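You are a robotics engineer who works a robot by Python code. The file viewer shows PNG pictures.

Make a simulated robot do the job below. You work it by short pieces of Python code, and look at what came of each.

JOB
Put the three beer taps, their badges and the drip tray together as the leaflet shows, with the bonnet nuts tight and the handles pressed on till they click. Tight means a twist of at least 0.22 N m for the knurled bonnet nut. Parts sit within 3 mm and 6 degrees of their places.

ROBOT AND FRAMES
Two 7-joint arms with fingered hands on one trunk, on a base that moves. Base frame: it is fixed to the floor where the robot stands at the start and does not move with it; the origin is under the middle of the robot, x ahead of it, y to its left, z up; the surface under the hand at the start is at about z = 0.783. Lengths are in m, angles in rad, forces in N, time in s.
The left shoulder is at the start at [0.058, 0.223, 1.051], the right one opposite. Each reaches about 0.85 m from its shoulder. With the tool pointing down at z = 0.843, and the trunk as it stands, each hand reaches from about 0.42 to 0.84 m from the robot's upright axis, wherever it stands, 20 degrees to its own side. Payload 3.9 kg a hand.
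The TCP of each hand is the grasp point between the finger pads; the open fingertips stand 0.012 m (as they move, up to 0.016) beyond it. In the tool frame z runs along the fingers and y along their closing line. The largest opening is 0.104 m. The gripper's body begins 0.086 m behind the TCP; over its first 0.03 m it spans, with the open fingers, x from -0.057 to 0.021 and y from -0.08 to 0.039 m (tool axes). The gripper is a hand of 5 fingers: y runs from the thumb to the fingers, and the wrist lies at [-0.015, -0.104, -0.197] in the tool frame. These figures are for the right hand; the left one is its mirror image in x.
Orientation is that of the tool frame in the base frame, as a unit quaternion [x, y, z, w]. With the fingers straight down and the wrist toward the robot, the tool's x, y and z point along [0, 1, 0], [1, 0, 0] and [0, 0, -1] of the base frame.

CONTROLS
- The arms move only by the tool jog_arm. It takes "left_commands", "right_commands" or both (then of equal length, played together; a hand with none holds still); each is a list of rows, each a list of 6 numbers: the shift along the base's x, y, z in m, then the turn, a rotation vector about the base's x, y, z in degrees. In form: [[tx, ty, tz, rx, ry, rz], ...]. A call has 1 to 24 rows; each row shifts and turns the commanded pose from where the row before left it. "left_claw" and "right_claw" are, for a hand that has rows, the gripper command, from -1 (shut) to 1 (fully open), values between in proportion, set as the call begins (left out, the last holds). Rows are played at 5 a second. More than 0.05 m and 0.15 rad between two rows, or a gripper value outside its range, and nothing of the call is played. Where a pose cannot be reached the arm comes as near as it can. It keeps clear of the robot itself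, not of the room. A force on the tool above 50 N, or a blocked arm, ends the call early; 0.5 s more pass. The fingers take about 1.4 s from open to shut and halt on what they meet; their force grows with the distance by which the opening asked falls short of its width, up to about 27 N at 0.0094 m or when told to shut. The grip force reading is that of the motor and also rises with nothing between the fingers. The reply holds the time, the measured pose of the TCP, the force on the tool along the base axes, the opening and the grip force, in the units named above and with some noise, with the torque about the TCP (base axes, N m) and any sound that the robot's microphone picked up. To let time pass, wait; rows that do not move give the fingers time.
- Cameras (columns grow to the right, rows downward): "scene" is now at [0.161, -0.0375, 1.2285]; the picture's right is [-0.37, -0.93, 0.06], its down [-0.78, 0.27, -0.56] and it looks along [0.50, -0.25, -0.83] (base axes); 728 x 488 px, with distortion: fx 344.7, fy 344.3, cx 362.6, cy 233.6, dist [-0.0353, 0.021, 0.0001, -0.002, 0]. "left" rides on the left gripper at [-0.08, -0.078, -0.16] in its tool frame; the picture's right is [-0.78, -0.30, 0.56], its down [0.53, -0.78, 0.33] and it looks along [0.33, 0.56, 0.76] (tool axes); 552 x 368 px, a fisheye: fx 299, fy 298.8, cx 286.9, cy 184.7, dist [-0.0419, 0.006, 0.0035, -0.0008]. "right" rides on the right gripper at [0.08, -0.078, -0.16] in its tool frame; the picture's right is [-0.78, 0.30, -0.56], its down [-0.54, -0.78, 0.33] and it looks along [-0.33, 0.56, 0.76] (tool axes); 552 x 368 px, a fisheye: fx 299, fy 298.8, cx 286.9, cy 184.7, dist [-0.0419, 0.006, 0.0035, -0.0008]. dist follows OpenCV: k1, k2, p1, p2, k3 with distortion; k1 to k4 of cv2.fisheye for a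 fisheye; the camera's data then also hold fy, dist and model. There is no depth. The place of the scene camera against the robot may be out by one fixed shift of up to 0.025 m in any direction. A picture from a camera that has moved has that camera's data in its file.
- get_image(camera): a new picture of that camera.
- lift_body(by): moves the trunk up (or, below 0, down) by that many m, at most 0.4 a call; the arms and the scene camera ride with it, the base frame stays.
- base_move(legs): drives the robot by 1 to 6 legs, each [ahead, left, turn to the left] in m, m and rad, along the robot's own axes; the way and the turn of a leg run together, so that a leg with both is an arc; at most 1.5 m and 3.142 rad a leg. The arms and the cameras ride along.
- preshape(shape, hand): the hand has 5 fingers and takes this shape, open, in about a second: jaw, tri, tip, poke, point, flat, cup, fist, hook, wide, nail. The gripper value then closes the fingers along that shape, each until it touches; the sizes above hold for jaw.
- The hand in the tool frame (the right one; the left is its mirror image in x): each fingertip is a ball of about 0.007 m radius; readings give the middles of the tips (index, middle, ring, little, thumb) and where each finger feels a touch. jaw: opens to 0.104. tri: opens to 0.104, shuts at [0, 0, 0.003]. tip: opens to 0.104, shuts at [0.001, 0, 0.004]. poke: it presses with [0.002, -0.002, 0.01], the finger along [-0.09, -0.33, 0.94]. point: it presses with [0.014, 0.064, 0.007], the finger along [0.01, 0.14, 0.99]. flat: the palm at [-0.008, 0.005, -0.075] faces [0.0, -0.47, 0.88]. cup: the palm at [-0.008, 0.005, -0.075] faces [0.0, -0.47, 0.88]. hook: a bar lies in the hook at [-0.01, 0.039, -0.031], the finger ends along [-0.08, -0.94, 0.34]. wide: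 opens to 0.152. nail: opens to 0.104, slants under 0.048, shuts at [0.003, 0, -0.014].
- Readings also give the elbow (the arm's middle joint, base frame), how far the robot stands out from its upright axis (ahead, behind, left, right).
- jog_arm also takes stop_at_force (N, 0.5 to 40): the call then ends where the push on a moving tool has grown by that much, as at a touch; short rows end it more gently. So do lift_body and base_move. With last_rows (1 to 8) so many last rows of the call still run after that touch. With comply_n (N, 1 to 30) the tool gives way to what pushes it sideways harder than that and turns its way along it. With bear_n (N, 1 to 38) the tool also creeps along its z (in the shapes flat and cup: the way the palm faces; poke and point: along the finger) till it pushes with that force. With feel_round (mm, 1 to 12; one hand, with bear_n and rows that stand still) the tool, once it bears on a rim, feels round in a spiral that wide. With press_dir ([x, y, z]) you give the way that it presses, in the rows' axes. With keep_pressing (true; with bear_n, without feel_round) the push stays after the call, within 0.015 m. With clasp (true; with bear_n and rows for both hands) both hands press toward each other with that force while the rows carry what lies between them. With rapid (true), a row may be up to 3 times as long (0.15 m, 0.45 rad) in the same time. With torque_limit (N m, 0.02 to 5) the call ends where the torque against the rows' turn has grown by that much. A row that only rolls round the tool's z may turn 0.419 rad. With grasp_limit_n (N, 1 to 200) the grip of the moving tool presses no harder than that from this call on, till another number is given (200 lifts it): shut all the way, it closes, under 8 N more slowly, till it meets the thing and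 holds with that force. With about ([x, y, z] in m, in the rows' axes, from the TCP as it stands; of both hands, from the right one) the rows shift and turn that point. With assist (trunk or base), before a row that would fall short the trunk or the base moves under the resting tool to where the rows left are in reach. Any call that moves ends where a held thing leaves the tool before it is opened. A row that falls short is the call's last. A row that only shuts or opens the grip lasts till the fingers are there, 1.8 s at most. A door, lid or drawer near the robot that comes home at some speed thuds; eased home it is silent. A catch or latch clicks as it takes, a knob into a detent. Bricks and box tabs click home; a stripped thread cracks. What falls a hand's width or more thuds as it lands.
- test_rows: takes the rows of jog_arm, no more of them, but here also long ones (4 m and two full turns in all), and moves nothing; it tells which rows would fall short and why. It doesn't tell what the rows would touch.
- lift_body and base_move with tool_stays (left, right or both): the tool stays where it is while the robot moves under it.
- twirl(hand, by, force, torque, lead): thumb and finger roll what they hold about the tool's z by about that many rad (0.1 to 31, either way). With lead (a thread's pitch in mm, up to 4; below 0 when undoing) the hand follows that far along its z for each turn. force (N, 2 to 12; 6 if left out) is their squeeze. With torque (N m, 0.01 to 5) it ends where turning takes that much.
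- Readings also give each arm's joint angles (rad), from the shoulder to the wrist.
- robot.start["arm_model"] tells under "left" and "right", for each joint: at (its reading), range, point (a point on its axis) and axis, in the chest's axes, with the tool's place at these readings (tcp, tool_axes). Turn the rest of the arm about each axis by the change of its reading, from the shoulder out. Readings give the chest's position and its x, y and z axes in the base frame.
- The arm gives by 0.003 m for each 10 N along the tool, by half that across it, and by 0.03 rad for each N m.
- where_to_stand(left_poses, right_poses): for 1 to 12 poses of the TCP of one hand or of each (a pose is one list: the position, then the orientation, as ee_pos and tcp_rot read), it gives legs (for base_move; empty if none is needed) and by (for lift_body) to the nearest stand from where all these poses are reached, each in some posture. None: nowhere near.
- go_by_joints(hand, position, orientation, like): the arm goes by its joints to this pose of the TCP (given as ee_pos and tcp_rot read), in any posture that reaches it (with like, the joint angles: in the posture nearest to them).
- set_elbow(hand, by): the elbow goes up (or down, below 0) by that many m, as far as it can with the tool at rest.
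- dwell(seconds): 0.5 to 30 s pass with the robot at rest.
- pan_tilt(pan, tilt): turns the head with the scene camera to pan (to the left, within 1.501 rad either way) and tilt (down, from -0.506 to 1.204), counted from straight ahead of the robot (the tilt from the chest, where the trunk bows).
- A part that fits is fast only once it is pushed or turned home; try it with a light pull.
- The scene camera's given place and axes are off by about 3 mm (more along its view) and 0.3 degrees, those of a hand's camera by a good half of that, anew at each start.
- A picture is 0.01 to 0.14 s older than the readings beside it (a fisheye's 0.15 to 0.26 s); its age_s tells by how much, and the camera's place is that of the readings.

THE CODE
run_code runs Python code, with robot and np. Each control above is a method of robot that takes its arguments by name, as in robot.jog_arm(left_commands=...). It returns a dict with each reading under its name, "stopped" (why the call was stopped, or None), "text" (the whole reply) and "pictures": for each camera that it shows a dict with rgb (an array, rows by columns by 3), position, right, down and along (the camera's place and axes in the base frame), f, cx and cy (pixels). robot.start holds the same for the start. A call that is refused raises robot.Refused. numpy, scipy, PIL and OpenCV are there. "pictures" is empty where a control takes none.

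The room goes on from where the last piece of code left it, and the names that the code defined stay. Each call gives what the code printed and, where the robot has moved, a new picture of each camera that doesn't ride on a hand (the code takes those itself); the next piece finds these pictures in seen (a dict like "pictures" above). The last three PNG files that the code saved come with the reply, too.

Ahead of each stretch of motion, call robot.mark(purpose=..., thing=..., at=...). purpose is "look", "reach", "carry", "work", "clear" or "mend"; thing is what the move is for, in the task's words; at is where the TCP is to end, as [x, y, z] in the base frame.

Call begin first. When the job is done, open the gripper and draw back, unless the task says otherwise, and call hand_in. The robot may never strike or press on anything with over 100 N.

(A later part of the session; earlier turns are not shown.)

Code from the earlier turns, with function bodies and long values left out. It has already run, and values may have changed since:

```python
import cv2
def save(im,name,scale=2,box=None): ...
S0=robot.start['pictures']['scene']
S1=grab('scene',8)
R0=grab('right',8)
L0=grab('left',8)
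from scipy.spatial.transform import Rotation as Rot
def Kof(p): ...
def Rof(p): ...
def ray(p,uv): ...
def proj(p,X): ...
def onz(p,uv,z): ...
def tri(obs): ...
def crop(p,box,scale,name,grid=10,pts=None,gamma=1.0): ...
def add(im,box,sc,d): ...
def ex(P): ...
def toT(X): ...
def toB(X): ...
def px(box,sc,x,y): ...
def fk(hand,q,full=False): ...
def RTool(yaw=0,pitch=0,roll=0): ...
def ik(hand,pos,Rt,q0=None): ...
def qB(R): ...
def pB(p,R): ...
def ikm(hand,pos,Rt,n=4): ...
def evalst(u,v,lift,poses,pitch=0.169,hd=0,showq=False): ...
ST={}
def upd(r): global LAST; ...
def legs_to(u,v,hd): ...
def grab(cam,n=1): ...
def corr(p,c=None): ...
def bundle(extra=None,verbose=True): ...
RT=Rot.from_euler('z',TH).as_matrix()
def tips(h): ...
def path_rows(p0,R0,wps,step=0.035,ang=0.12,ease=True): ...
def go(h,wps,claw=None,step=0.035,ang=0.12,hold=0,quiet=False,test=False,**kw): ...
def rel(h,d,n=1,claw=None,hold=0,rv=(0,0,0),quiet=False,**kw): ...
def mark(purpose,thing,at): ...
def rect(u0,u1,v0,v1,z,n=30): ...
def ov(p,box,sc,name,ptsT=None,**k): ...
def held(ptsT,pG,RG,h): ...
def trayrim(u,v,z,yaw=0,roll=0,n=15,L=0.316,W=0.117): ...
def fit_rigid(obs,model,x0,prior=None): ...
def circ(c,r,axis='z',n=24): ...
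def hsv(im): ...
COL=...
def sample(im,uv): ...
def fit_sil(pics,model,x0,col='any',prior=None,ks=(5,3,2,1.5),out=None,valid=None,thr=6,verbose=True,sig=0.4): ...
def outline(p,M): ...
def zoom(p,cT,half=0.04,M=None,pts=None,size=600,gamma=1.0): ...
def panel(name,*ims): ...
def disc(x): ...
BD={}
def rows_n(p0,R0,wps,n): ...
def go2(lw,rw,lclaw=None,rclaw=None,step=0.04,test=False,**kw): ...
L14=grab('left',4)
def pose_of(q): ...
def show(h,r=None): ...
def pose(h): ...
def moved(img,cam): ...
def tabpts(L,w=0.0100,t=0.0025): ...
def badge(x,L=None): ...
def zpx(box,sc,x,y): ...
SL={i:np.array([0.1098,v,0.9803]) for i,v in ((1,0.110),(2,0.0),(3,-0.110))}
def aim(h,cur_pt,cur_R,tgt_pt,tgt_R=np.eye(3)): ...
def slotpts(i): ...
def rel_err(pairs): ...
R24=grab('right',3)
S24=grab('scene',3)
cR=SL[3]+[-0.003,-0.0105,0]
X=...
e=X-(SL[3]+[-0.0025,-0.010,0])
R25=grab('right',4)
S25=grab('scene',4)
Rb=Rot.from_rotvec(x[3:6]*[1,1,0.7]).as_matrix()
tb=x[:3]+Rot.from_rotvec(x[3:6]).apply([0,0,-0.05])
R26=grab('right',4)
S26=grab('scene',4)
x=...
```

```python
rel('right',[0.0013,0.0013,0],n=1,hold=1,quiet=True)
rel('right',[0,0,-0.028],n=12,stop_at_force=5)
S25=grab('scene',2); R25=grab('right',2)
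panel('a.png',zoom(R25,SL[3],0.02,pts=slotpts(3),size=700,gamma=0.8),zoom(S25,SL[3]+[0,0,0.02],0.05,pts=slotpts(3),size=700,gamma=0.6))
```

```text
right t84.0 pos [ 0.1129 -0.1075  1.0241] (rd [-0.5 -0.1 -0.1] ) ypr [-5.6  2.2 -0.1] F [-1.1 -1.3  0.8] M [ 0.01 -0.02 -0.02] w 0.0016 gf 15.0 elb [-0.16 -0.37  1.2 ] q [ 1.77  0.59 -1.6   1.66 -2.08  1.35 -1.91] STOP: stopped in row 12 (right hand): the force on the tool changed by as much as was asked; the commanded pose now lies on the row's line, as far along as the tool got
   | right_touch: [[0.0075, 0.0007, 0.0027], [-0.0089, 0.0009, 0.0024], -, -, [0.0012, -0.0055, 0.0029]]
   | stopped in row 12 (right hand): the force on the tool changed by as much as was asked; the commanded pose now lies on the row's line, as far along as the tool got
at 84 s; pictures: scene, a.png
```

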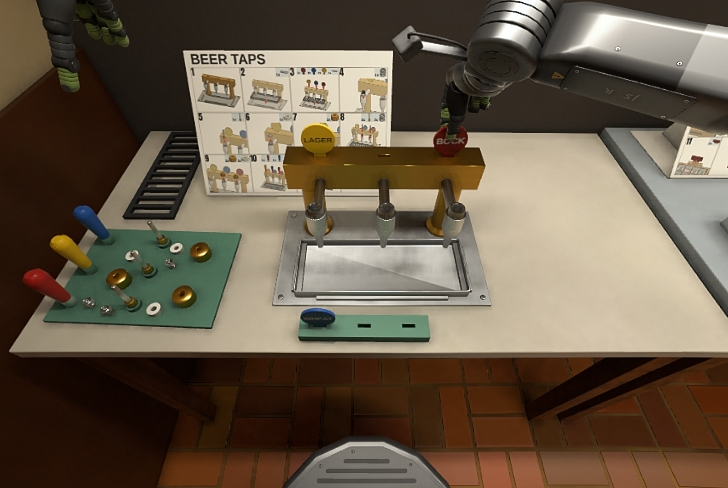

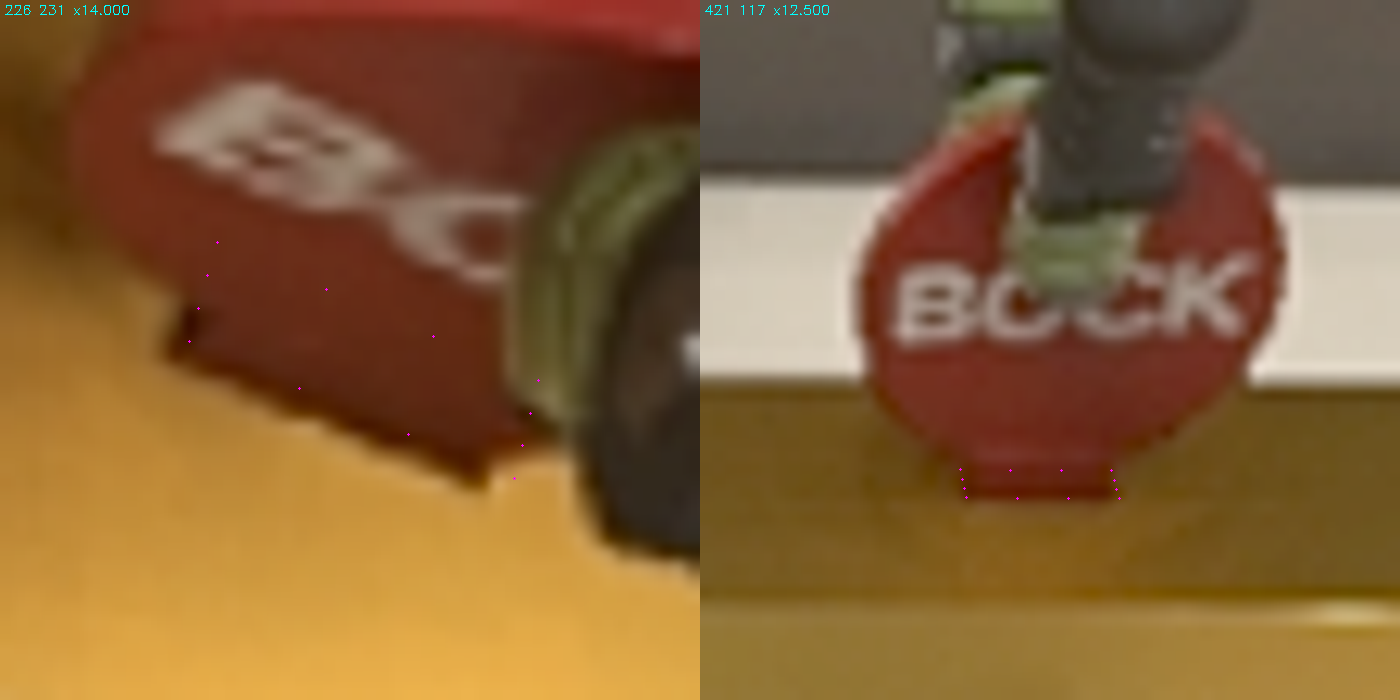

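```python
mark('clear','red badge',[0.11,-0.108,1.07])
rel('right',[0,0,0.0],claw=-0.5,hold=1,quiet=True)
go('right',[([0.111,-0.107,1.062],RTool(-4)),([0.05,-0.07,1.075],RTool(-3))],step=0.03,quiet=True)
mark('reach','blue badge',[-0.1207,0.1085,0.85])
go('right',[([-0.07,0.04,1.03],RTool(-3)),([-0.119,0.106,0.93],None),([-0.120,0.1085,0.85],None)],step=0.04,hold=2)
R21=grab('right',2); S21=grab('scene',2)
x0=BD['blue']
x=fit_sil([R21],lambda x:disc(np.r_[x,x0[3:]]),x0[:3]+[-0.001,0,0.0],col='blue',prior=lambda x:(x-x0[:3])/0.002); print((x-x0[:3])*1000, x-pose_of(R21)[0])
panel('a.png',zoom(R21,BD['blue'][:3],0.06,disc(np.r_[x,x0[3:]]),pts=tips('right')),zoom(S21,SL[3]+[0,0,0.02],0.05,pts=slotpts(3),gamma=0.7))
```

```text
right t89.8 pos [-0.12    0.1089  0.8507] (rd [0.1 0.6 0. ] ) ypr [-2.5  0.   0. ] F [-0.5  0.9 -0.2] M [-0.   -0.02  0.02] w 0.0277 gf 0.1 elb [-0.12 -0.18  1.12] q [ 1.52 -0.02 -1.87  1.95 -2.35  1.66 -1.04] 
   | right_mean force: [0.27, 0.16, 0.07]
sil [-0.1216  0.1083  0.8389] n [(0, 0, 60)] med res px 0.19
[-1.0628 -0.1194  0.5975] [-0.0016 -0.     -0.0117]
at 90 s; pictures: scene, a.png
```

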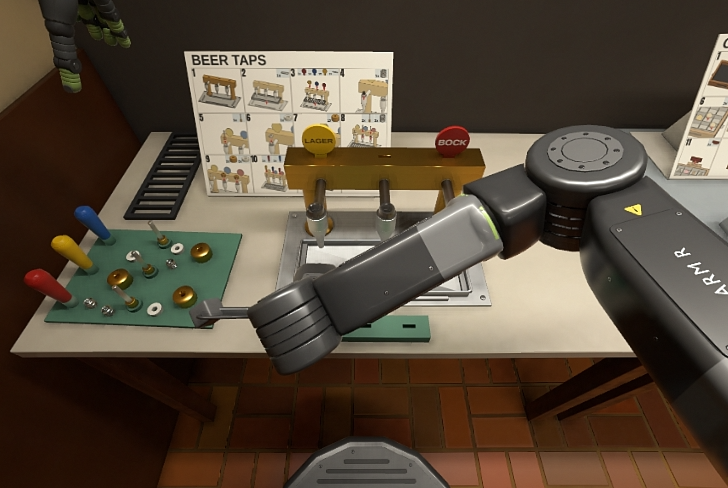

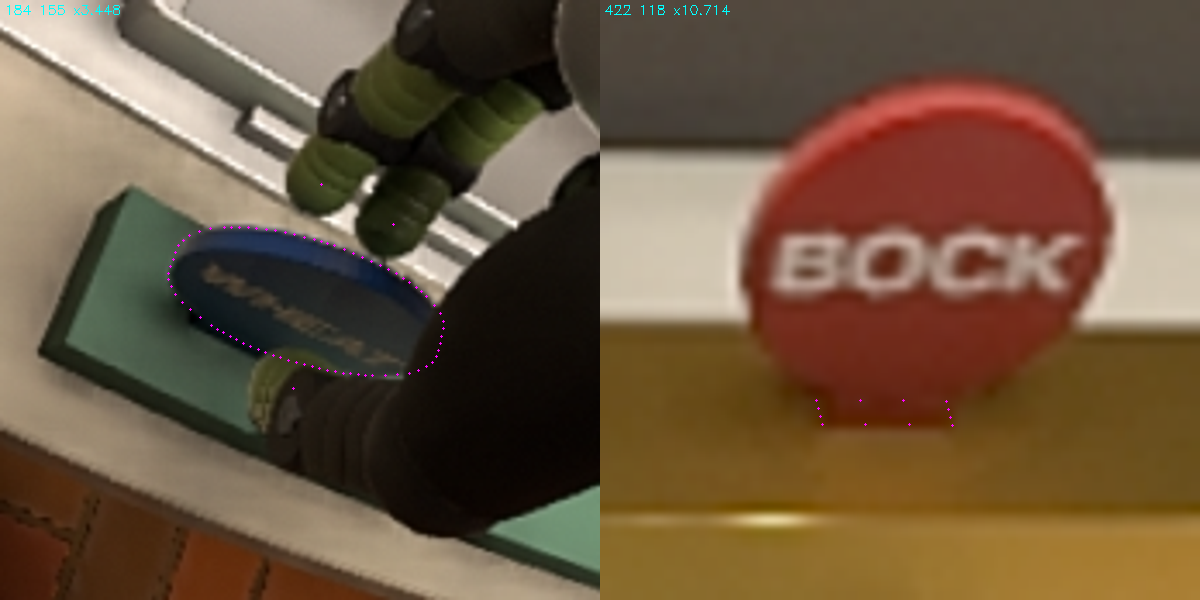

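```python
rel('right',[0,0,0],claw=-1,hold=3,grasp_limit_n=200)
mark('carry','blue badge',[0.11,0,1.022])
rel('right',[0,0,0.028],n=3,quiet=True)
go('right',[([-0.11,0.09,0.96],RTool(-3)),([-0.06,0.04,1.05],None),([0.03,0.005,1.075],None),([0.112,0.0,1.049],RTool(-4,1.5))],step=0.04,hold=3)
R23=grab('right',3); S23=grab('scene',3)
p,R=pose('right')
x=fit_sil([R23,S23],lambda x:badge(x,0.05),np.r_[p+[-0.002,0,-0.012],0,0,0],col='blue',ks=(6,4,3,2,1.5),prior=lambda x:x[3:6]/0.05)
print(np.degrees(x[3:6]), x[:3]+Rot.from_rotvec(x[3:6]).apply([0,0,-0.05])-SL[2])
panel('a.png',zoom(R23,SL[2]+[0,0,0.015],0.035,badge(x,0.05),pts=slotpts(2),size=700),zoom(S23,SL[2]+[0,0,0.03],0.05,badge(x,0.05),pts=slotpts(2),size=700,gamma=0.7))
```

```text
right t92.1 pos [-0.1199  0.1091  0.8509] (rd [0.1 0.6 0. ] ) ypr [-2.5  0.1  0.1] F [ 0.6  0.2 -0.1] M [-0.02 -0.04 -0.01] w 0.0015 gf 27.2 elb [-0.12 -0.18  1.12] q [ 1.52 -0.02 -1.87  1.95 -2.35  1.66 -1.04] 
   | right_mean force: [0.17, 0.03, -0.03]
   | right_touch: [[0.0065, 0.0004, 0.0043], [-0.0094, 0.0022, 0.0024], -, -, [0.0008, -0.0039, 0.0013]]
right t96.1 pos [ 0.1141 -0.0015  1.0486] (rd [-0.1 -0.  -0.8] ) ypr [-3.7  1.3 -0.1] F [ 0.7  0.5 -1. ] M [-0.01  0.01  0.01] w 0.0008 gf 27.1 elb [-0.13 -0.28  1.22] q [ 1.82  0.3  -1.58  1.47 -2.02  1.42 -1.87] 
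   | right_mean force: [0.23, -0.32, -0.36]
   | right_touch: [[0.0089, 0.0, 0.0034], [-0.0103, 0.002, 0.0035], -, -, [-0.0001, -0.0048, 0.0009]]
sil [ 0.1115 -0.0027  1.0361 -0.0177  0.0084  0.0379] n [(0, 0, 70), (1, 0, 71), (1, 1, 31)] med res px 0.20
[-1.0163  0.4826  2.1694] [ 0.0013 -0.0036  0.0058]
at 96 s; pictures: scene, a.png
```

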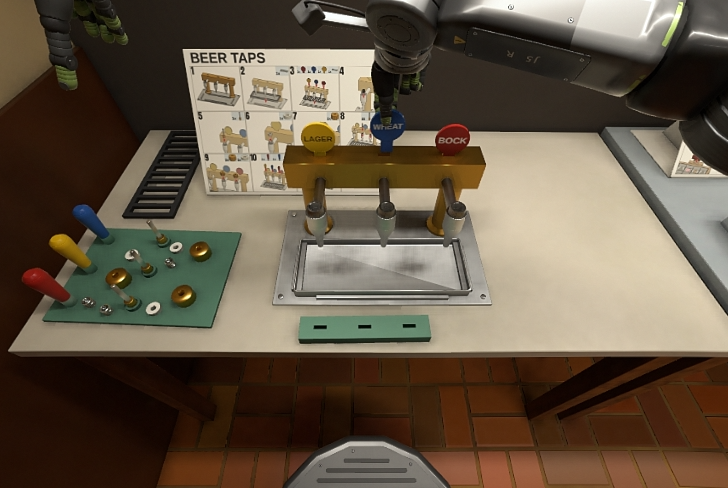

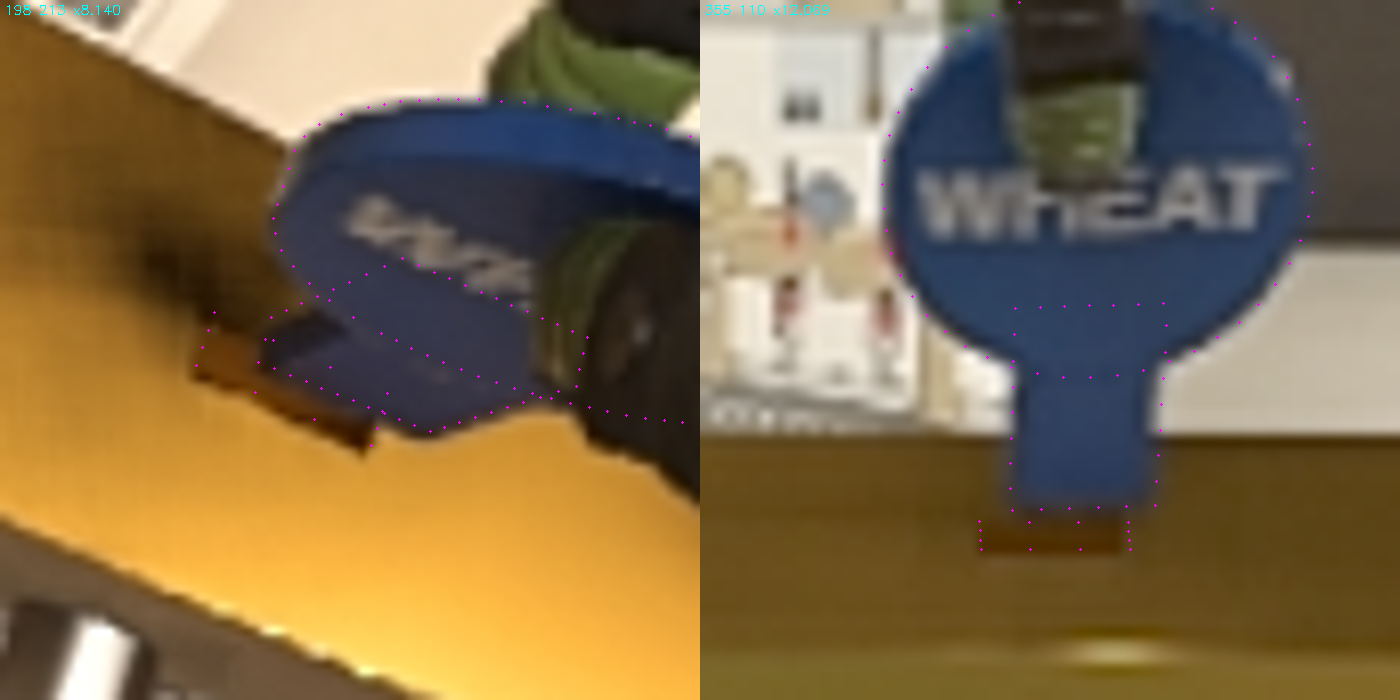

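```python
Rb=Rot.from_rotvec(x[3:6]).as_matrix(); tb=x[:3]+Rb@[0,0,-0.05]
go('right',[aim('right',tb,Rb,SL[2]+[-0.0009,0.0003,0.003])],step=0.006,hold=2)
R24=grab('right',3); S24=grab('scene',3)
x=fit_sil([R24,S24],lambda x:badge(x,0.05),np.r_[SL[2]+[-0.001,0,0.053],0,0,0],col='blue',ks=(4,3,2,1.5),prior=lambda x:x[3:6]/0.05)
print(np.degrees(x[3:6]), x[:3]+Rot.from_rotvec(x[3:6]).apply([0,0,-0.05])-SL[2])
panel('a.png',zoom(R24,SL[2],0.02,badge(x,0.05),pts=slotpts(2),size=700,gamma=0.8),zoom(S24,SL[2],0.03,badge(x,0.05),pts=slotpts(2),size=700,gamma=0.6))
```

```text
right t97.0 pos [0.1125 0.0024 1.0469] (rd [-0.4  1.  -0. ] ) ypr [-6.1  2.   1.3] F [ 0.3  0.8 -0.5] M [-0.01  0.01  0.02] w 0.0008 gf 27.2 elb [-0.13 -0.28  1.22] q [ 1.81  0.3  -1.58  1.49 -2.05  1.43 -1.8 ] 
   | right_mean force: [-0.51, 0.1, 0.25]
   | right_touch: [[0.0093, -0.0001, 0.0032], [-0.01, 0.002, 0.0022], -, -, [0.0004, -0.0041, 0.002]]
sil [ 0.1108  0.0004  1.0324  0.0175 -0.0014  0.0072] n [(0, 0, 72), (1, 0, 75), (1, 1, 31)] med res px 0.20
[ 1.0008 -0.0785  0.4128] [0.001  0.0013 0.0021]
at 97 s; pictures: scene, a.png
```

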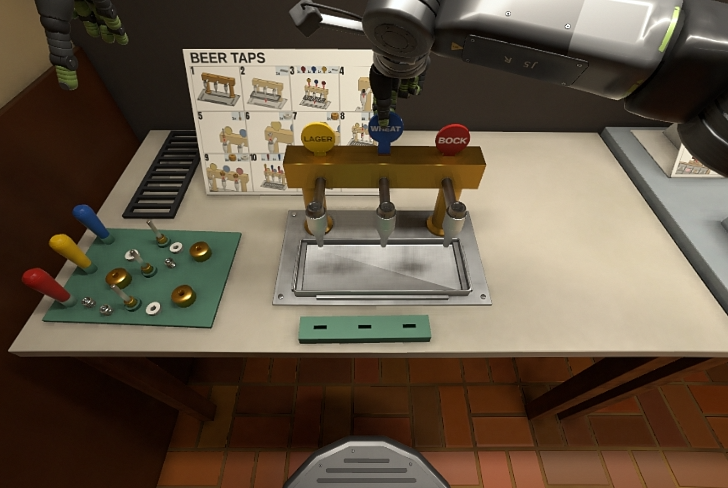

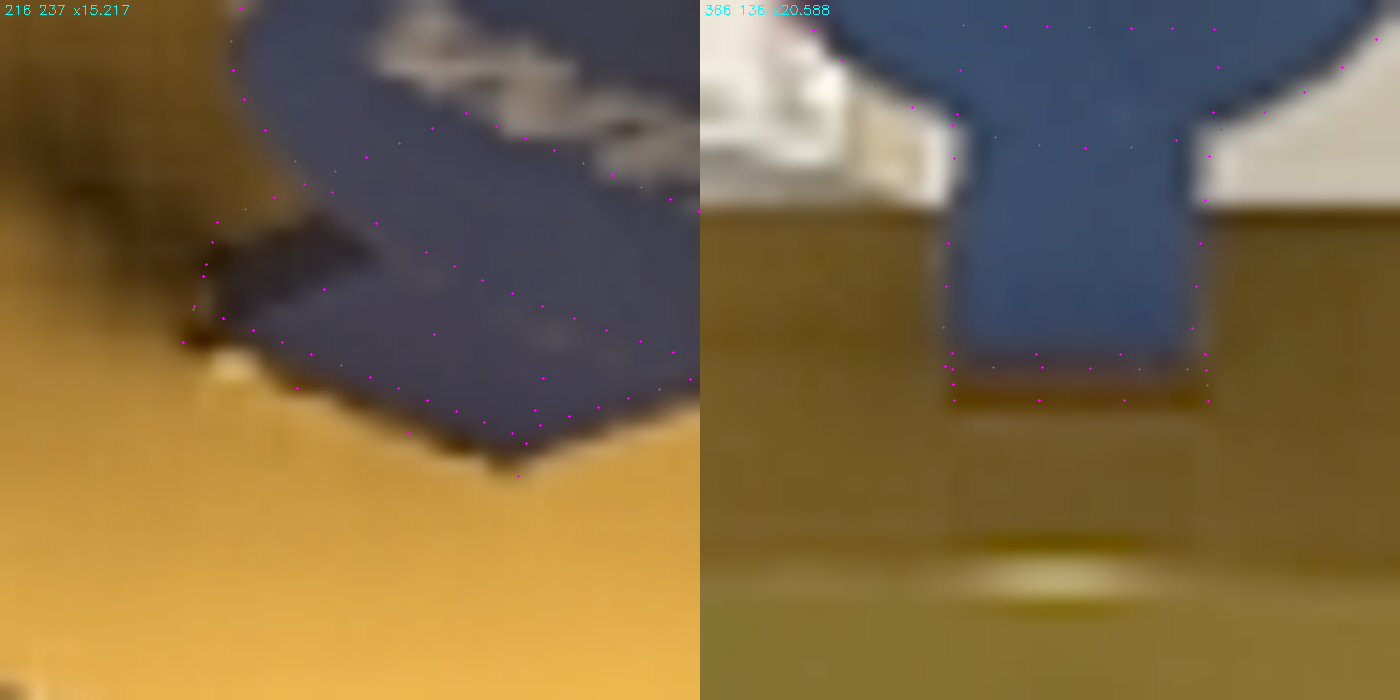

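```python
rel('right',[-0.0002,-0.0006,-0.001],n=1,quiet=True)
rel('right',[0,0,-0.028],n=12,stop_at_force=5)
S25=grab('scene',2); R25=grab('right',2)
panel('a.png',zoom(R25,SL[2],0.02,pts=slotpts(2),size=600,gamma=0.8),zoom(S25,SL[2]+[0,0,0.02],0.05,pts=slotpts(2),size=600,gamma=0.6))
```

```text
right t99.0 pos [0.1109 0.0023 1.0427] (rd [ 0.  -0.6  0.7] ) ypr [-6.   1.9  1.2] F [0.3 0.2 0.8] M [-0.03  0.03 -0.01] w 0.0006 gf 27.1 elb [-0.13 -0.28  1.22] q [ 1.81  0.3  -1.59  1.5  -2.05  1.43 -1.79] STOP: stopped in row 5 (right hand): the force on the tool changed by as much as was asked; the commanded pose now lies on the row's line, as far along as the tool got
   | right_touch: [[0.0071, 0.0003, 0.0033], [-0.0088, 0.0017, 0.003], -, -, [0.0004, -0.0039, 0.0013]]
   | stopped in row 5 (right hand): the force on the tool changed by as much as was asked; the commanded pose now lies on the row's line, as far along as the tool got
at 99 s; pictures: scene, a.png
```

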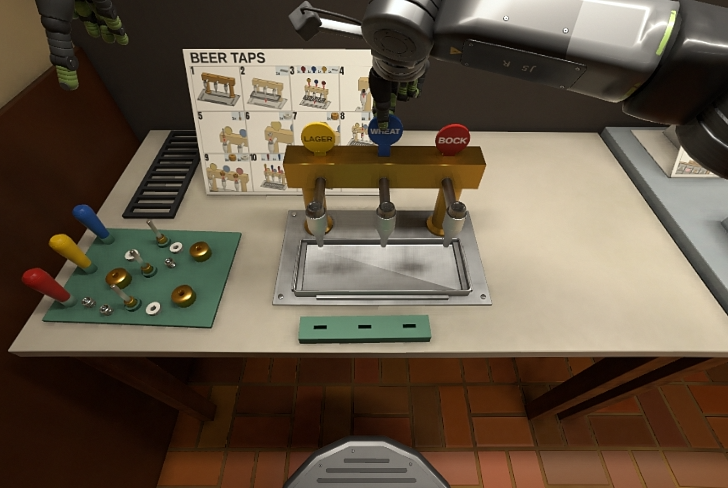

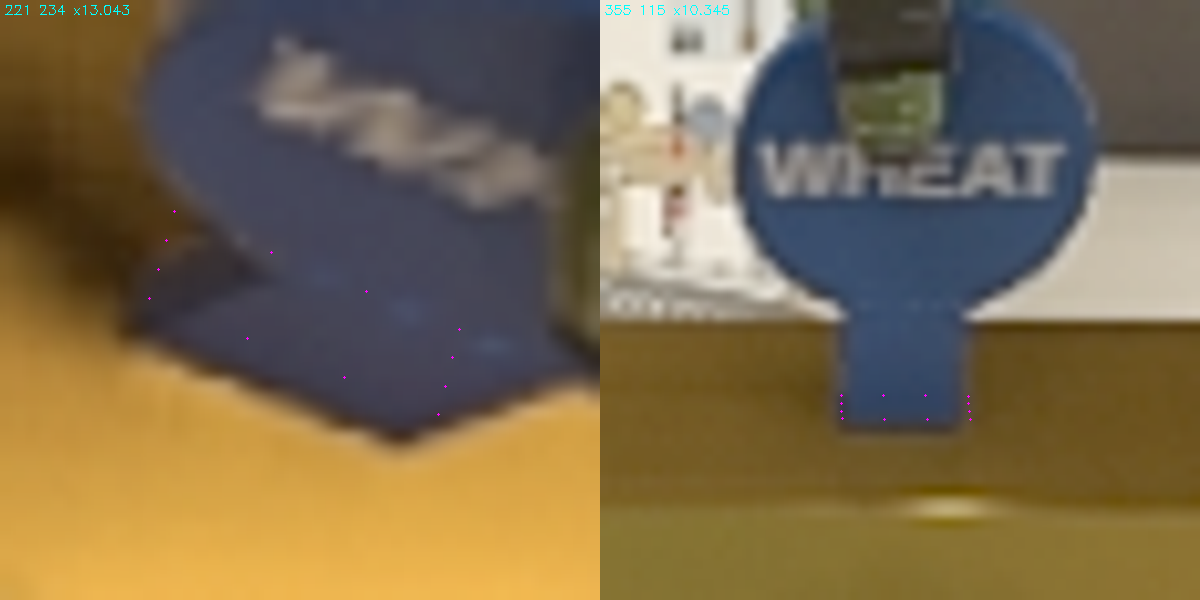

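```python
rel('right',[0.0018,-0.0003,0.0015],n=2,hold=1)
rel('right',[0,0,-0.026],n=12,stop_at_force=5)
S25=grab('scene',2); R25=grab('right',2)
panel('a.png',zoom(R25,SL[2],0.02,pts=slotpts(2),size=600,gamma=0.8),zoom(S25,SL[2]+[0,0,0.02],0.05,pts=slotpts(2),size=600,gamma=0.6))
```

```text
right t99.8 pos [0.1132 0.0012 1.0436] (rd [-0.5  0.9  0.4] ) ypr [-6.1  1.9  1.2] F [-0.1  0.4  0.1] M [-0.02 -0.01  0.  ] w 0.0014 gf 27.1 elb [-0.13 -0.28  1.22] q [ 1.81  0.3  -1.59  1.5  -2.05  1.43 -1.8 ] 
   | right_touch: [[0.007, -0.0002, 0.0036], [-0.0094, 0.0022, 0.0035], -, -, [-0.0006, -0.0039, 0.0024]]
right t101.2 pos [0.1133 0.0029 1.0422] (rd [ 0.8  0.5 -0. ] ) ypr [-6.1  1.9  1.2] F [-0.5 -0.1  1.4] M [-0.01  0.02  0.  ] w 0.001 gf 27.0 elb [-0.13 -0.28  1.22] q [ 1.81  0.3  -1.59  1.49 -2.05  1.43 -1.8 ] STOP: stopped in row 4 (right hand): the force on the tool changed by as much as was asked; the commanded pose now lies on the row's line, as far along as the tool got
   | right_touch: [[0.0073, -0.0001, 0.0025], [-0.0089, 0.0025, 0.0019], -, -, [0.0001, -0.0042, 0.0021]]
   | stopped in row 4 (right hand): the force on the tool changed by as much as was asked; the commanded pose now lies on the row's line, as far along as the tool got
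at 101 s; pictures: scene, a.png
```

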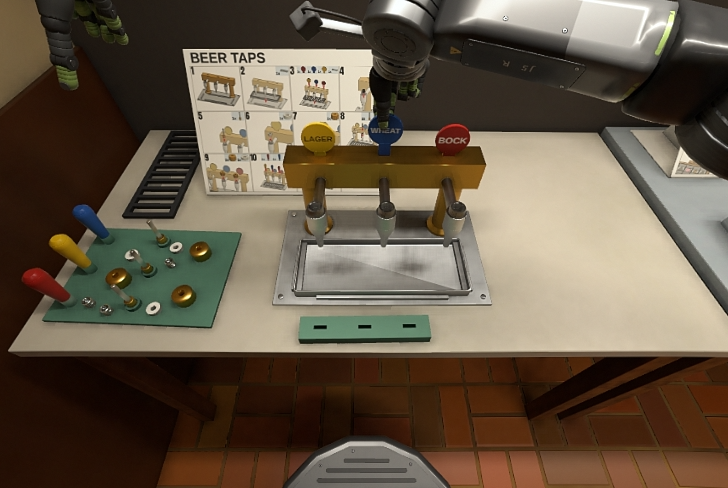

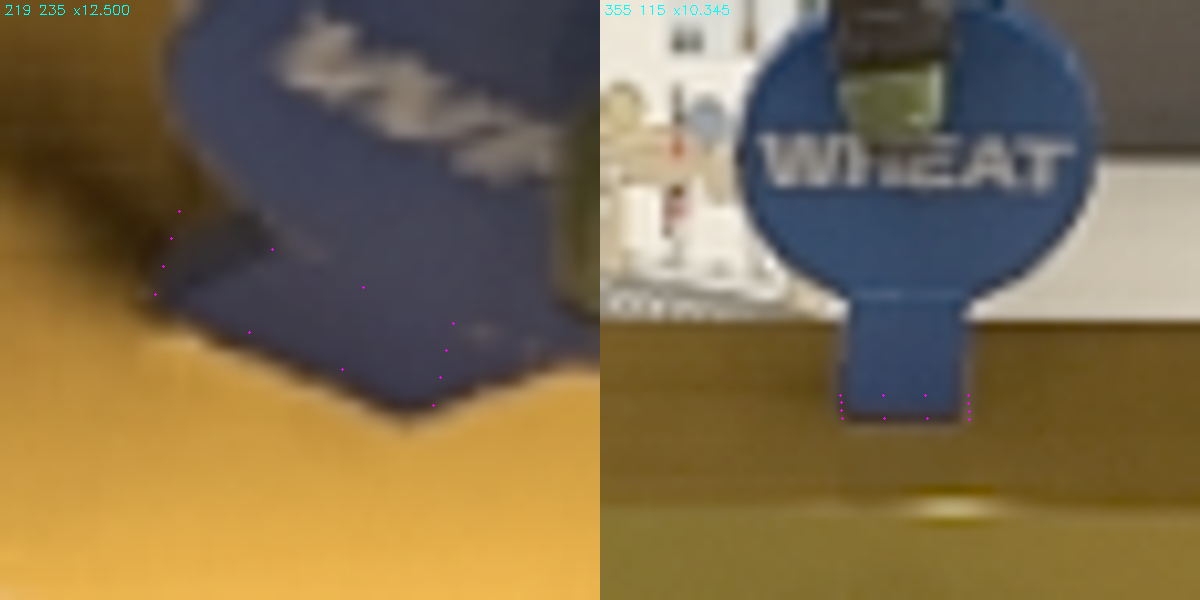

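```python
mark('work','blue badge',[0.113,0.002,1.023])
rel('right',[0,0,0],n=3,bear_n=6,feel_round=3,press_dir=[0,0,-1])
S25=grab('scene',2); R25=grab('right',2)
panel('a.png',zoom(R25,SL[2],0.02,pts=slotpts(2),size=600,gamma=0.8),zoom(S25,SL[2]+[0,0,0.02],0.05,pts=slotpts(2),size=600,gamma=0.6))
```

```text
right t119.3 pos [0.1136 0.0054 1.0249] (rd [-0.5  0.6  0.3] ) ypr [-6.   2.   1.2] F [-1.  -2.4  5.6] M [-0.03  0.03 -0.02] w 0.0009 gf 27.4 elb [-0.13 -0.28  1.21] q [ 1.78  0.29 -1.61  1.5  -2.08  1.4  -1.78] 
   | right_mean force: [0.01, -0.31, 3.03]
   | right_touch: [[0.008, -0.001, 0.0031], [-0.0103, 0.0011, 0.0013], -, -, [-0.0003, -0.005, 0.0017]]
   | the right tool went since the first touch: [0.0019, 0.002, 0.0]
at 119 s; pictures: scene, a.png
```

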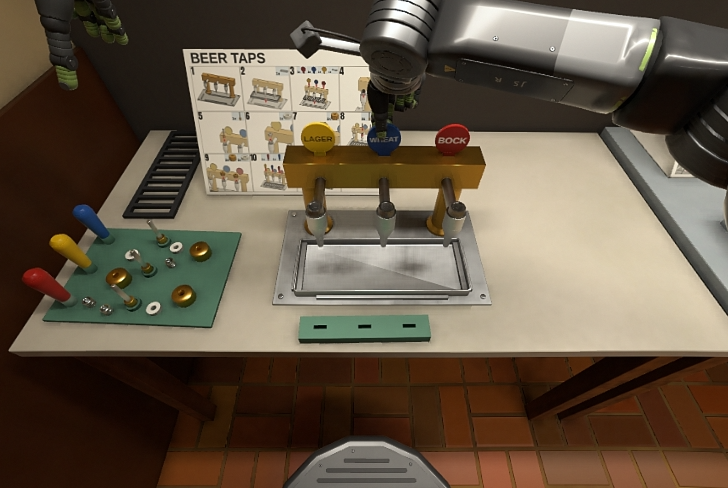

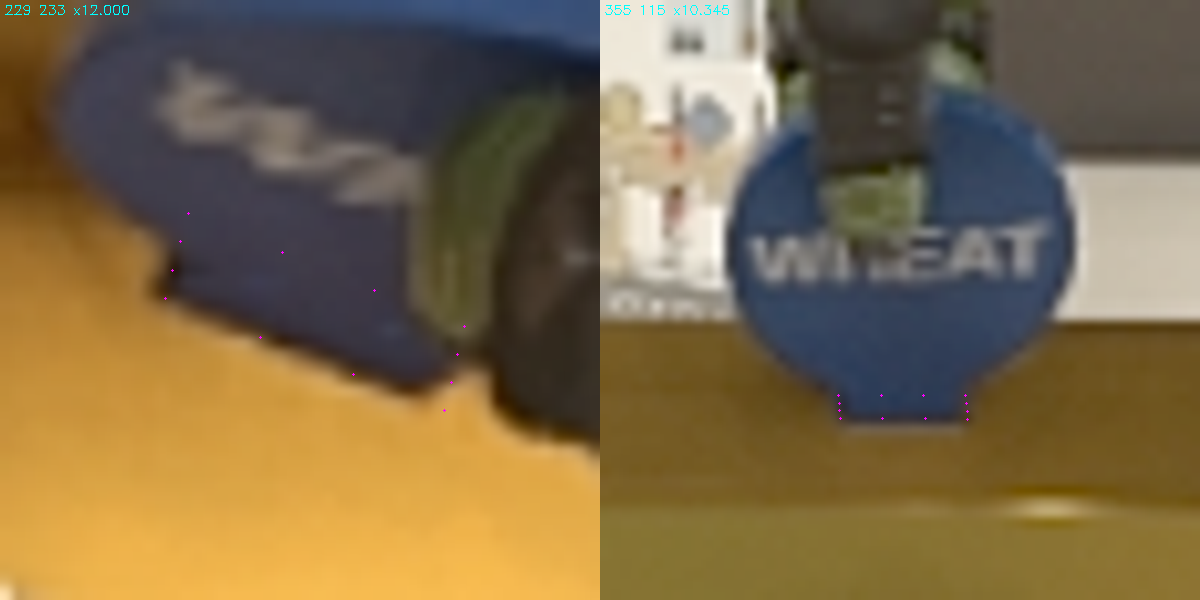

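```python
mark('clear','blue badge',[0.09,-0.02,1.08])
rel('right',[0,-0.002,0.002],claw=-0.5,hold=1,quiet=True)
go('right',[([0.112,0.003,1.065],RTool(-5)),([0.09,-0.06,1.09],RTool(5)),([0.08,-0.31,1.08],RTool(40,20))],step=0.045,hold=1)
S27=grab('scene',4)
def gratepts(x):
    u0,v0,yaw,L,W,zt=x
    R=Rot.from_euler('z',yaw).as_matrix()
    return [np.array([[a*L,b*W/2,z] for a in (0,1) for b in (-1,1) for z in (0.785,zt)])@R.T+[u0,v0,0]]
COL['dark']=lambda h:(h[:,2]<75)
xg=fit_sil([L14,L0,S27,S1,R0,S0],gratepts,[0.132,0.505,0,0.311,0.111,0.793],col='dark',ks=(4,3,2,1.5))
panel('a.png',zoom(L14,[0.22,0.505,0.79],0.12,gratepts(xg),size=700,gamma=0.6),zoom(S27,[0.22,0.505,0.79],0.12,gratepts(xg),size=700,gamma=0.6))
ov(S27,(270,105,500,200),6,'b.png')
```

```text
right t124.0 pos [ 0.079  -0.2423  1.0877] (rd [0.5 0.3 0.6] ) ypr [30.1 14.8  1.2] F [0.4 0.3 0.1] M [0.01 0.   0.  ] w 0.0276 gf 0.0 elb [-0.29 -0.49  1.18] q [ 1.68  1.14 -1.36  1.77 -1.58  0.93 -3.  ] 
   | right hand out of reach, approached as far as the arm can: row 9 (row 9: joint 7 at its end (1 is at the shoulder); short by 0.016 m and 0.052 rad)
sil [ 0.1325  0.5068 -0.0003  0.3152  0.1127  0.7912] n [(0, 0, 316), (1, 0, 286), (2, 0, 213), (3, 0, 248), (4, 0, 201), (5, 0, 243)] med res px 0.19
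at 124 s; pictures: scene, a.png, b.png
```

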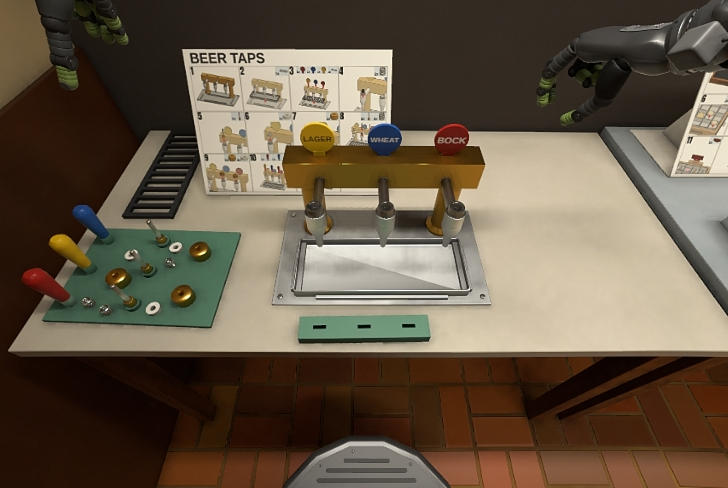

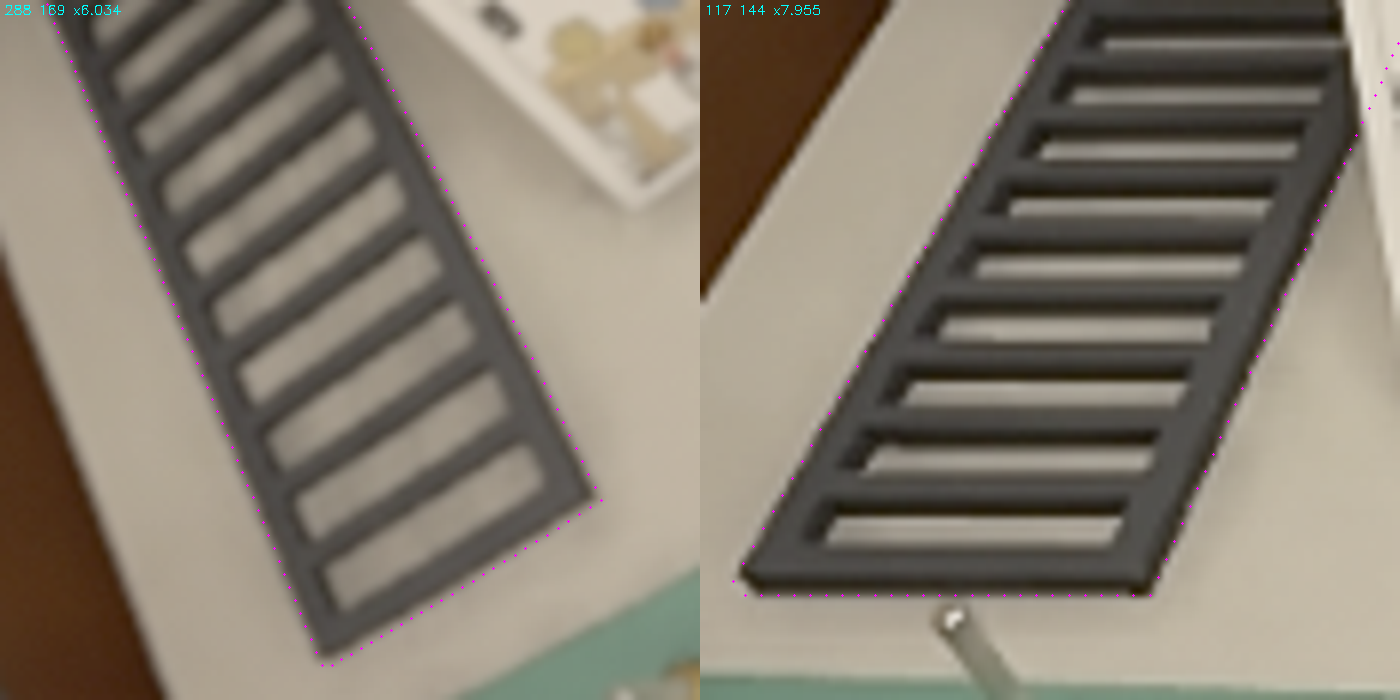

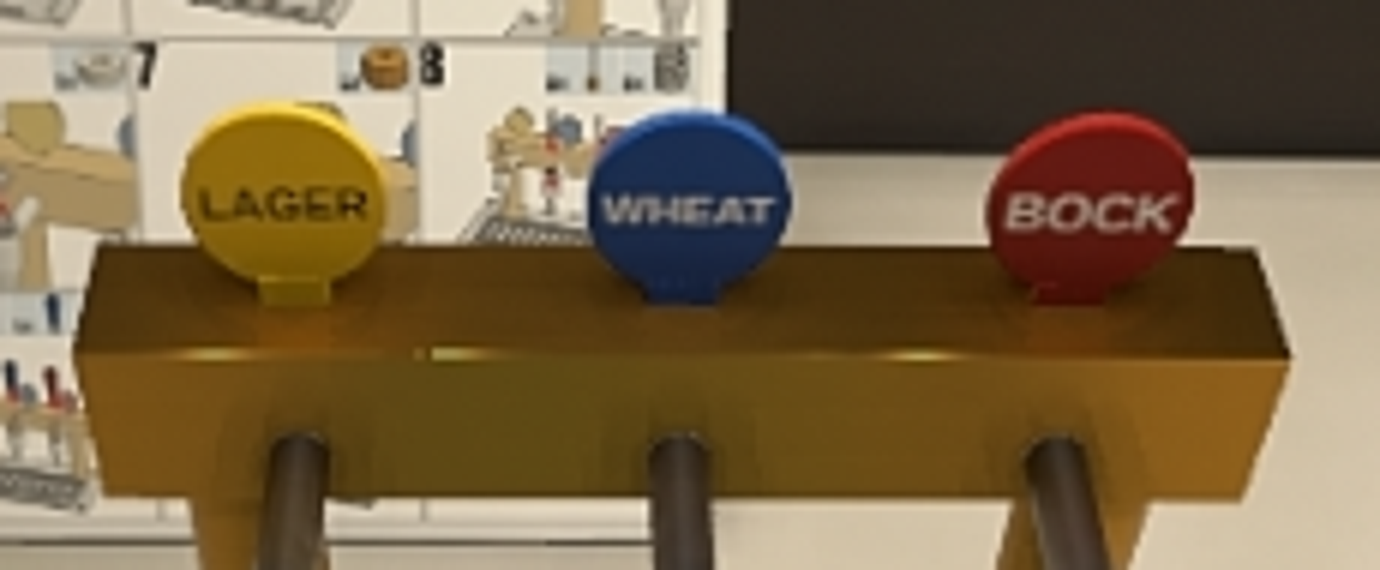

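```python
def topview(p,u0,u1,v0,v1,z,res=0.00025,gamma=1.0,grid=0.01):
    us=np.arange(u1,u0,-res); vs=np.arange(v1,v0,-res); U,V=np.meshgrid(us,vs,indexing='ij')
    uv=proj(corr(p),toB(np.c_[U.ravel(),V.ravel(),np.full(U.size,z)])).astype(np.float32).reshape(*U.shape,2)
    a=cv2.remap((255*(p['rgb']/255.)**gamma).astype(np.uint8),uv[...,0],uv[...,1],cv2.INTER_CUBIC)
    if grid:
        for u in np.arange(np.ceil(u0/grid),u1/grid)*grid:
            y=int((u1-u)/res); cv2.putText(a,'%d'%round(u*1000),(2,y+4),0,0.35,(0,255,255),1)
            for v in np.arange(np.ceil(v0/grid),v1/grid)*grid: cv2.circle(a,(int((v1-v)/res),y),1,(0,255,255),-1)
        for v in np.arange(np.ceil(v0/grid),v1/grid)*grid: cv2.putText(a,'%d'%round(v*1000),(int((v1-v)/res)-10,10),0,0.35,(0,255,255),1)
    return a
panel('a.png',*[topview(p,0.11,0.31,0.435,0.575,0.792,0.0003,0.6) for p in (L14,L0,S27)])
```

```text
at 124 s; pictures: a.png
```

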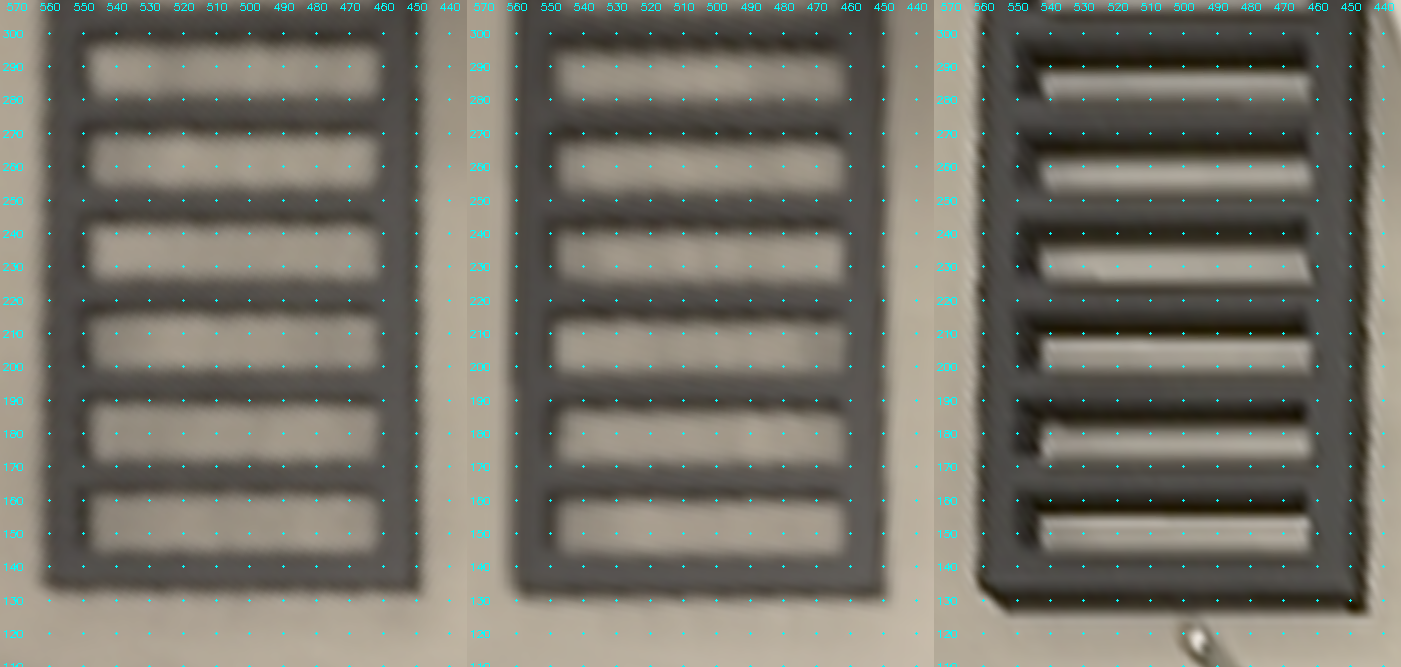

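```python
def chestT():
    return toT(ST['chest position']), RT.T@np.array(ST['chest axes']).T
def ev(poses,c=None,Rc=None,q0=None,hand='left'):
    c0,R0_=chestT(); c=c0 if c is None else c; Rc=R0_ if Rc is None else Rc
    q=np.array(ST[hand+'_joint angles'] if q0 is None else q0)
    for nm,p,R in poses:
        q,e,mg=ik(hand,Rc.T@(np.array(p)-c),Rc.T@R,q)
        el=Rc@fk(hand,q,True)[2][3]+c
        print('%-8s e%.0f m%.2f'%(nm,e,mg),np.round(q,2),np.round(el,2))
print(chestT())
ro=38
def gp(cu,cv,z,yaw):
    "hand pose for the grate's centre at (cu,cv), long axis turned by yaw from +u"
    return np.array([cu,cv,z])-0.067*np.array([np.cos(np.radians(yaw)),np.sin(np.radians(yaw)),0]),RTool(yaw,0,ro)
path=[('pick',*gp(0.2895,0.505,0.795,0)),('up',*gp(0.26,0.505,0.93,0)),('a',*gp(0.05,0.49,0.94,0)),('b',*gp(-0.03,0.40,0.94,-25)),('c',*gp(-0.10,0.25,0.93,-55)),('d',*gp(-0.12,0.12,0.89,-75)),('e',*gp(-0.11,0.04,0.845,-85)),('f',*gp(-0.04,0.0,0.835,-90)),('put',*gp(0,0,0.81,-90))]
ev(path)
c,Rc=chestT()
for du,dv,hd in [(-0.08,0.03,0),(-0.08,0.03,-0.2)]:
    print(du,dv,hd); ev(path[2:],c+[du,dv,0],Rot.from_euler('z',hd).as_matrix()@Rc)
go('left',[([0.14,0.48,0.98],RTool(0,0,30)),([0.222,0.505,0.86],RTool(0,0,ro)),([0.222,0.505,0.795],None)],test=True)
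```

```text
(array([-0.4811,  0.02  ,  1.1598]), array([[ 0.9987,  0.    ,  0.0507],
       [-0.    ,  0.9999, -0.    ],
       [-0.0507,  0.    ,  0.9987]]))
pick     e0 m0.38 [ 1.4   0.51 -2.01  0.59 -2.24  0.65 -2.62] [-0.16  0.39  1.09]
up       e0 m0.36 [ 1.72  0.78 -1.99  1.11 -2.27  0.94 -2.64] [-0.2   0.46  1.17]
a        e0 m0.29 [ 1.5   1.38 -1.62  2.08 -2.58  1.35 -2.49] [-0.36  0.56  1.15]
b        e0 m0.07 [ 0.64  1.69 -0.88  2.45 -2.65  1.02 -2.6 ] [-0.45  0.57  1.19]
c        e42 m0.00 [ 0.75  1.67 -1.07  2.51 -2.55  0.64 -3.  ] [-0.45  0.57  1.18]
d        e30 m0.00 [ 1.44  1.22 -1.94  2.51 -2.86  0.75 -2.88] [-0.32  0.55  1.13]
e        e8 m0.00 [ 1.17  0.95 -1.72  2.42 -2.86  0.86 -3.  ] [-0.26  0.5   1.06]
f        e0 m0.03 [ 1.47  0.73 -1.98  2.13 -2.83  0.61 -2.87] [-0.19  0.45  1.11]
put      e0 m0.04 [ 1.46  0.67 -2.    1.95 -2.82  0.48 -2.88] [-0.18  0.43  1.11]
-0.08 0.03 0
a        e0 m0.37 [ 1.72  1.1  -1.87  1.82 -2.49  1.3  -2.43] [-0.36  0.56  1.17]
b        e0 m0.28 [ 1.47  1.37 -1.61  2.24 -2.58  1.15 -2.68] [-0.44  0.59  1.14]
c        e0 m0.05 [ 1.44  1.35 -1.66  2.46 -2.62  0.94 -2.87] [-0.43  0.59  1.14]
d        e0 m0.10 [ 1.51  1.02 -1.88  2.37 -2.76  0.82 -2.84] [-0.34  0.54  1.13]
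e        e0 m0.03 [ 1.47  0.75 -1.95  2.16 -2.83  0.7  -2.82] [-0.27  0.48  1.11]
f        e0 m0.15 [ 1.61  0.53 -2.08  1.82 -2.71  0.41 -2.81] [-0.23  0.42  1.15]
put      e0 m0.17 [ 1.59  0.45 -2.13  1.62 -2.69  0.28 -2.82] [-0.22  0.4   1.14]
-0.08 0.03 -0.2
a        e0 m0.30 [ 1.41  1.45 -1.52  1.98 -2.56  1.37 -2.48] [-0.36  0.57  1.15]
b        e0 m0.15 [ 0.64  1.75 -0.9   2.37 -2.64  1.04 -2.5 ] [-0.43  0.58  1.2 ]
c        e20 m0.00 [ 2.07  1.71 -2.3   2.51 -2.57  0.88 -2.99] [-0.44  0.59  1.13]
d        e1 m0.00 [ 1.3   1.31 -1.73  2.51 -2.84  0.88 -2.83] [-0.32  0.55  1.12]
e        e0 m0.00 [ 1.16  1.04 -1.65  2.31 -2.86  0.82 -2.94] [-0.26  0.5   1.07]
f        e0 m0.09 [ 1.52  0.83 -1.98  1.99 -2.77  0.54 -2.85] [-0.21  0.44  1.13]
put      e0 m0.10 [ 1.5   0.77 -2.02  1.8  -2.76  0.4  -2.85] [-0.2   0.42  1.12]
14 every row is in reach
left fingertips at the last pose, as now bent (base frame): [[0.87, 0.043, 0.788], [0.876, 0.056, 0.798], [0.881, 0.065, 0.812], [0.879, 0.067, 0.836], [0.764, 0.093, 0.793]]
at 124 s; pictures: scene
```

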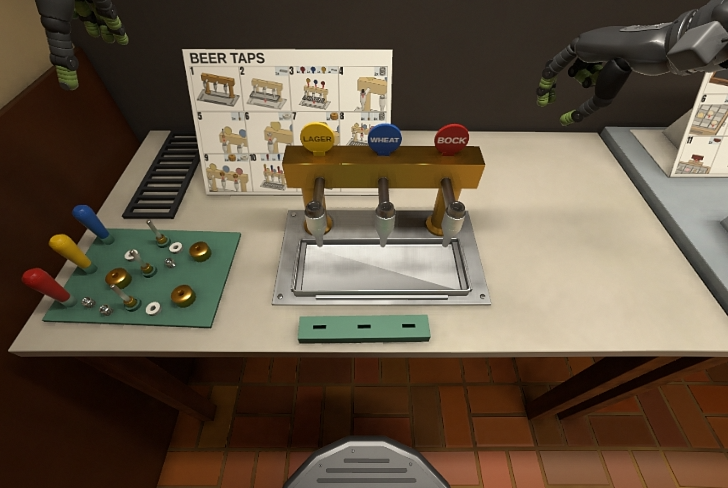

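```python
for a,b_ in [((678,232),(183,48.5)),((985,512),(205.5,195))]:
    X,e=tri([(corr(L14),px((0,0),2.5,*a)),(corr(S27),b_)]); print(toT(X),e)
ro=35
mark('reach','grate',[0.222,0.505,0.795])
r=upd(robot.preshape(shape='tip',hand='left')); print(ST['left_fingertips'])
go('left',[([0.12,0.47,1.02],RTool(0,0,25)),([0.21,0.505,0.90],RTool(0,0,ro)),([0.222,0.507,0.83],None)],claw=0.28,hold=2)
print(ST['left_fingertips']); print(tips('left'))
L28=grab('left',4); S28=grab('scene',3)
def gratebars(cu,cv,z,yaw=0):
    pts=[rect(-0.1565,0.1565,-0.056,0.056,0,16)]+[rect(-0.1455+0.027*i,-0.1245+0.027*i,-0.044,0.044,0,4) for i in range(11)]
    return np.vstack(pts)@Rot.from_euler('z',yaw,degrees=True).as_matrix().T+[cu,cv,z]
ov(L28,(0,0,552,368),2.5,'b.png',np.vstack([gratebars(0.2895,0.505,0.793),tips('left')]))
ov(S28,(60,60,280,280),5,'a.png',tips('left'),gamma=0.6)
```

```text
[0.3651 0.3991 1.0442] [array([-0.,  0.]), array([ 0., -0.])]
[0.2023 0.3961 0.7875] [array([-0.3,  0.7]), array([ 0.6, -0.2])]
[[0.0001, 0.0587, 0.0037], [0.0093, -0.0037, -0.0456], [0.0247, -0.0075, -0.0526], [0.0357, -0.009, -0.0569], [-0.0002, -0.0588, 0.0017]]
left t128.7 pos [0.2211 0.5073 0.8292] (rd [-0.2  0.  -1.7] ) ypr [ 0.3 -0.1 35.1] F [-0.1 -0.3  0.4] M [ 0.02 -0.01  0.03] w 0.0641 gf 0.0 elb [-0.17  0.42  1.09] q [ 1.37  0.62 -1.64  0.72 -2.39  0.78 -2.77] 
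   | left_mean force: [0.17, -0.36, 0.32]
[[-0.0003, 0.0398, 0.0042], [0.0089, -0.004, -0.0468], [0.0248, -0.0067, -0.0551], [0.0359, -0.0085, -0.0621], [-0.0001, -0.0411, 0.002]]
[[0.2609 0.5096 0.8255]
 [0.2173 0.4876 0.8726]
 [0.2146 0.4959 0.8886]
 [0.2128 0.5009 0.9007]
 [0.18   0.5082 0.8276]]
at 129 s; pictures: scene, b.png, a.png
```

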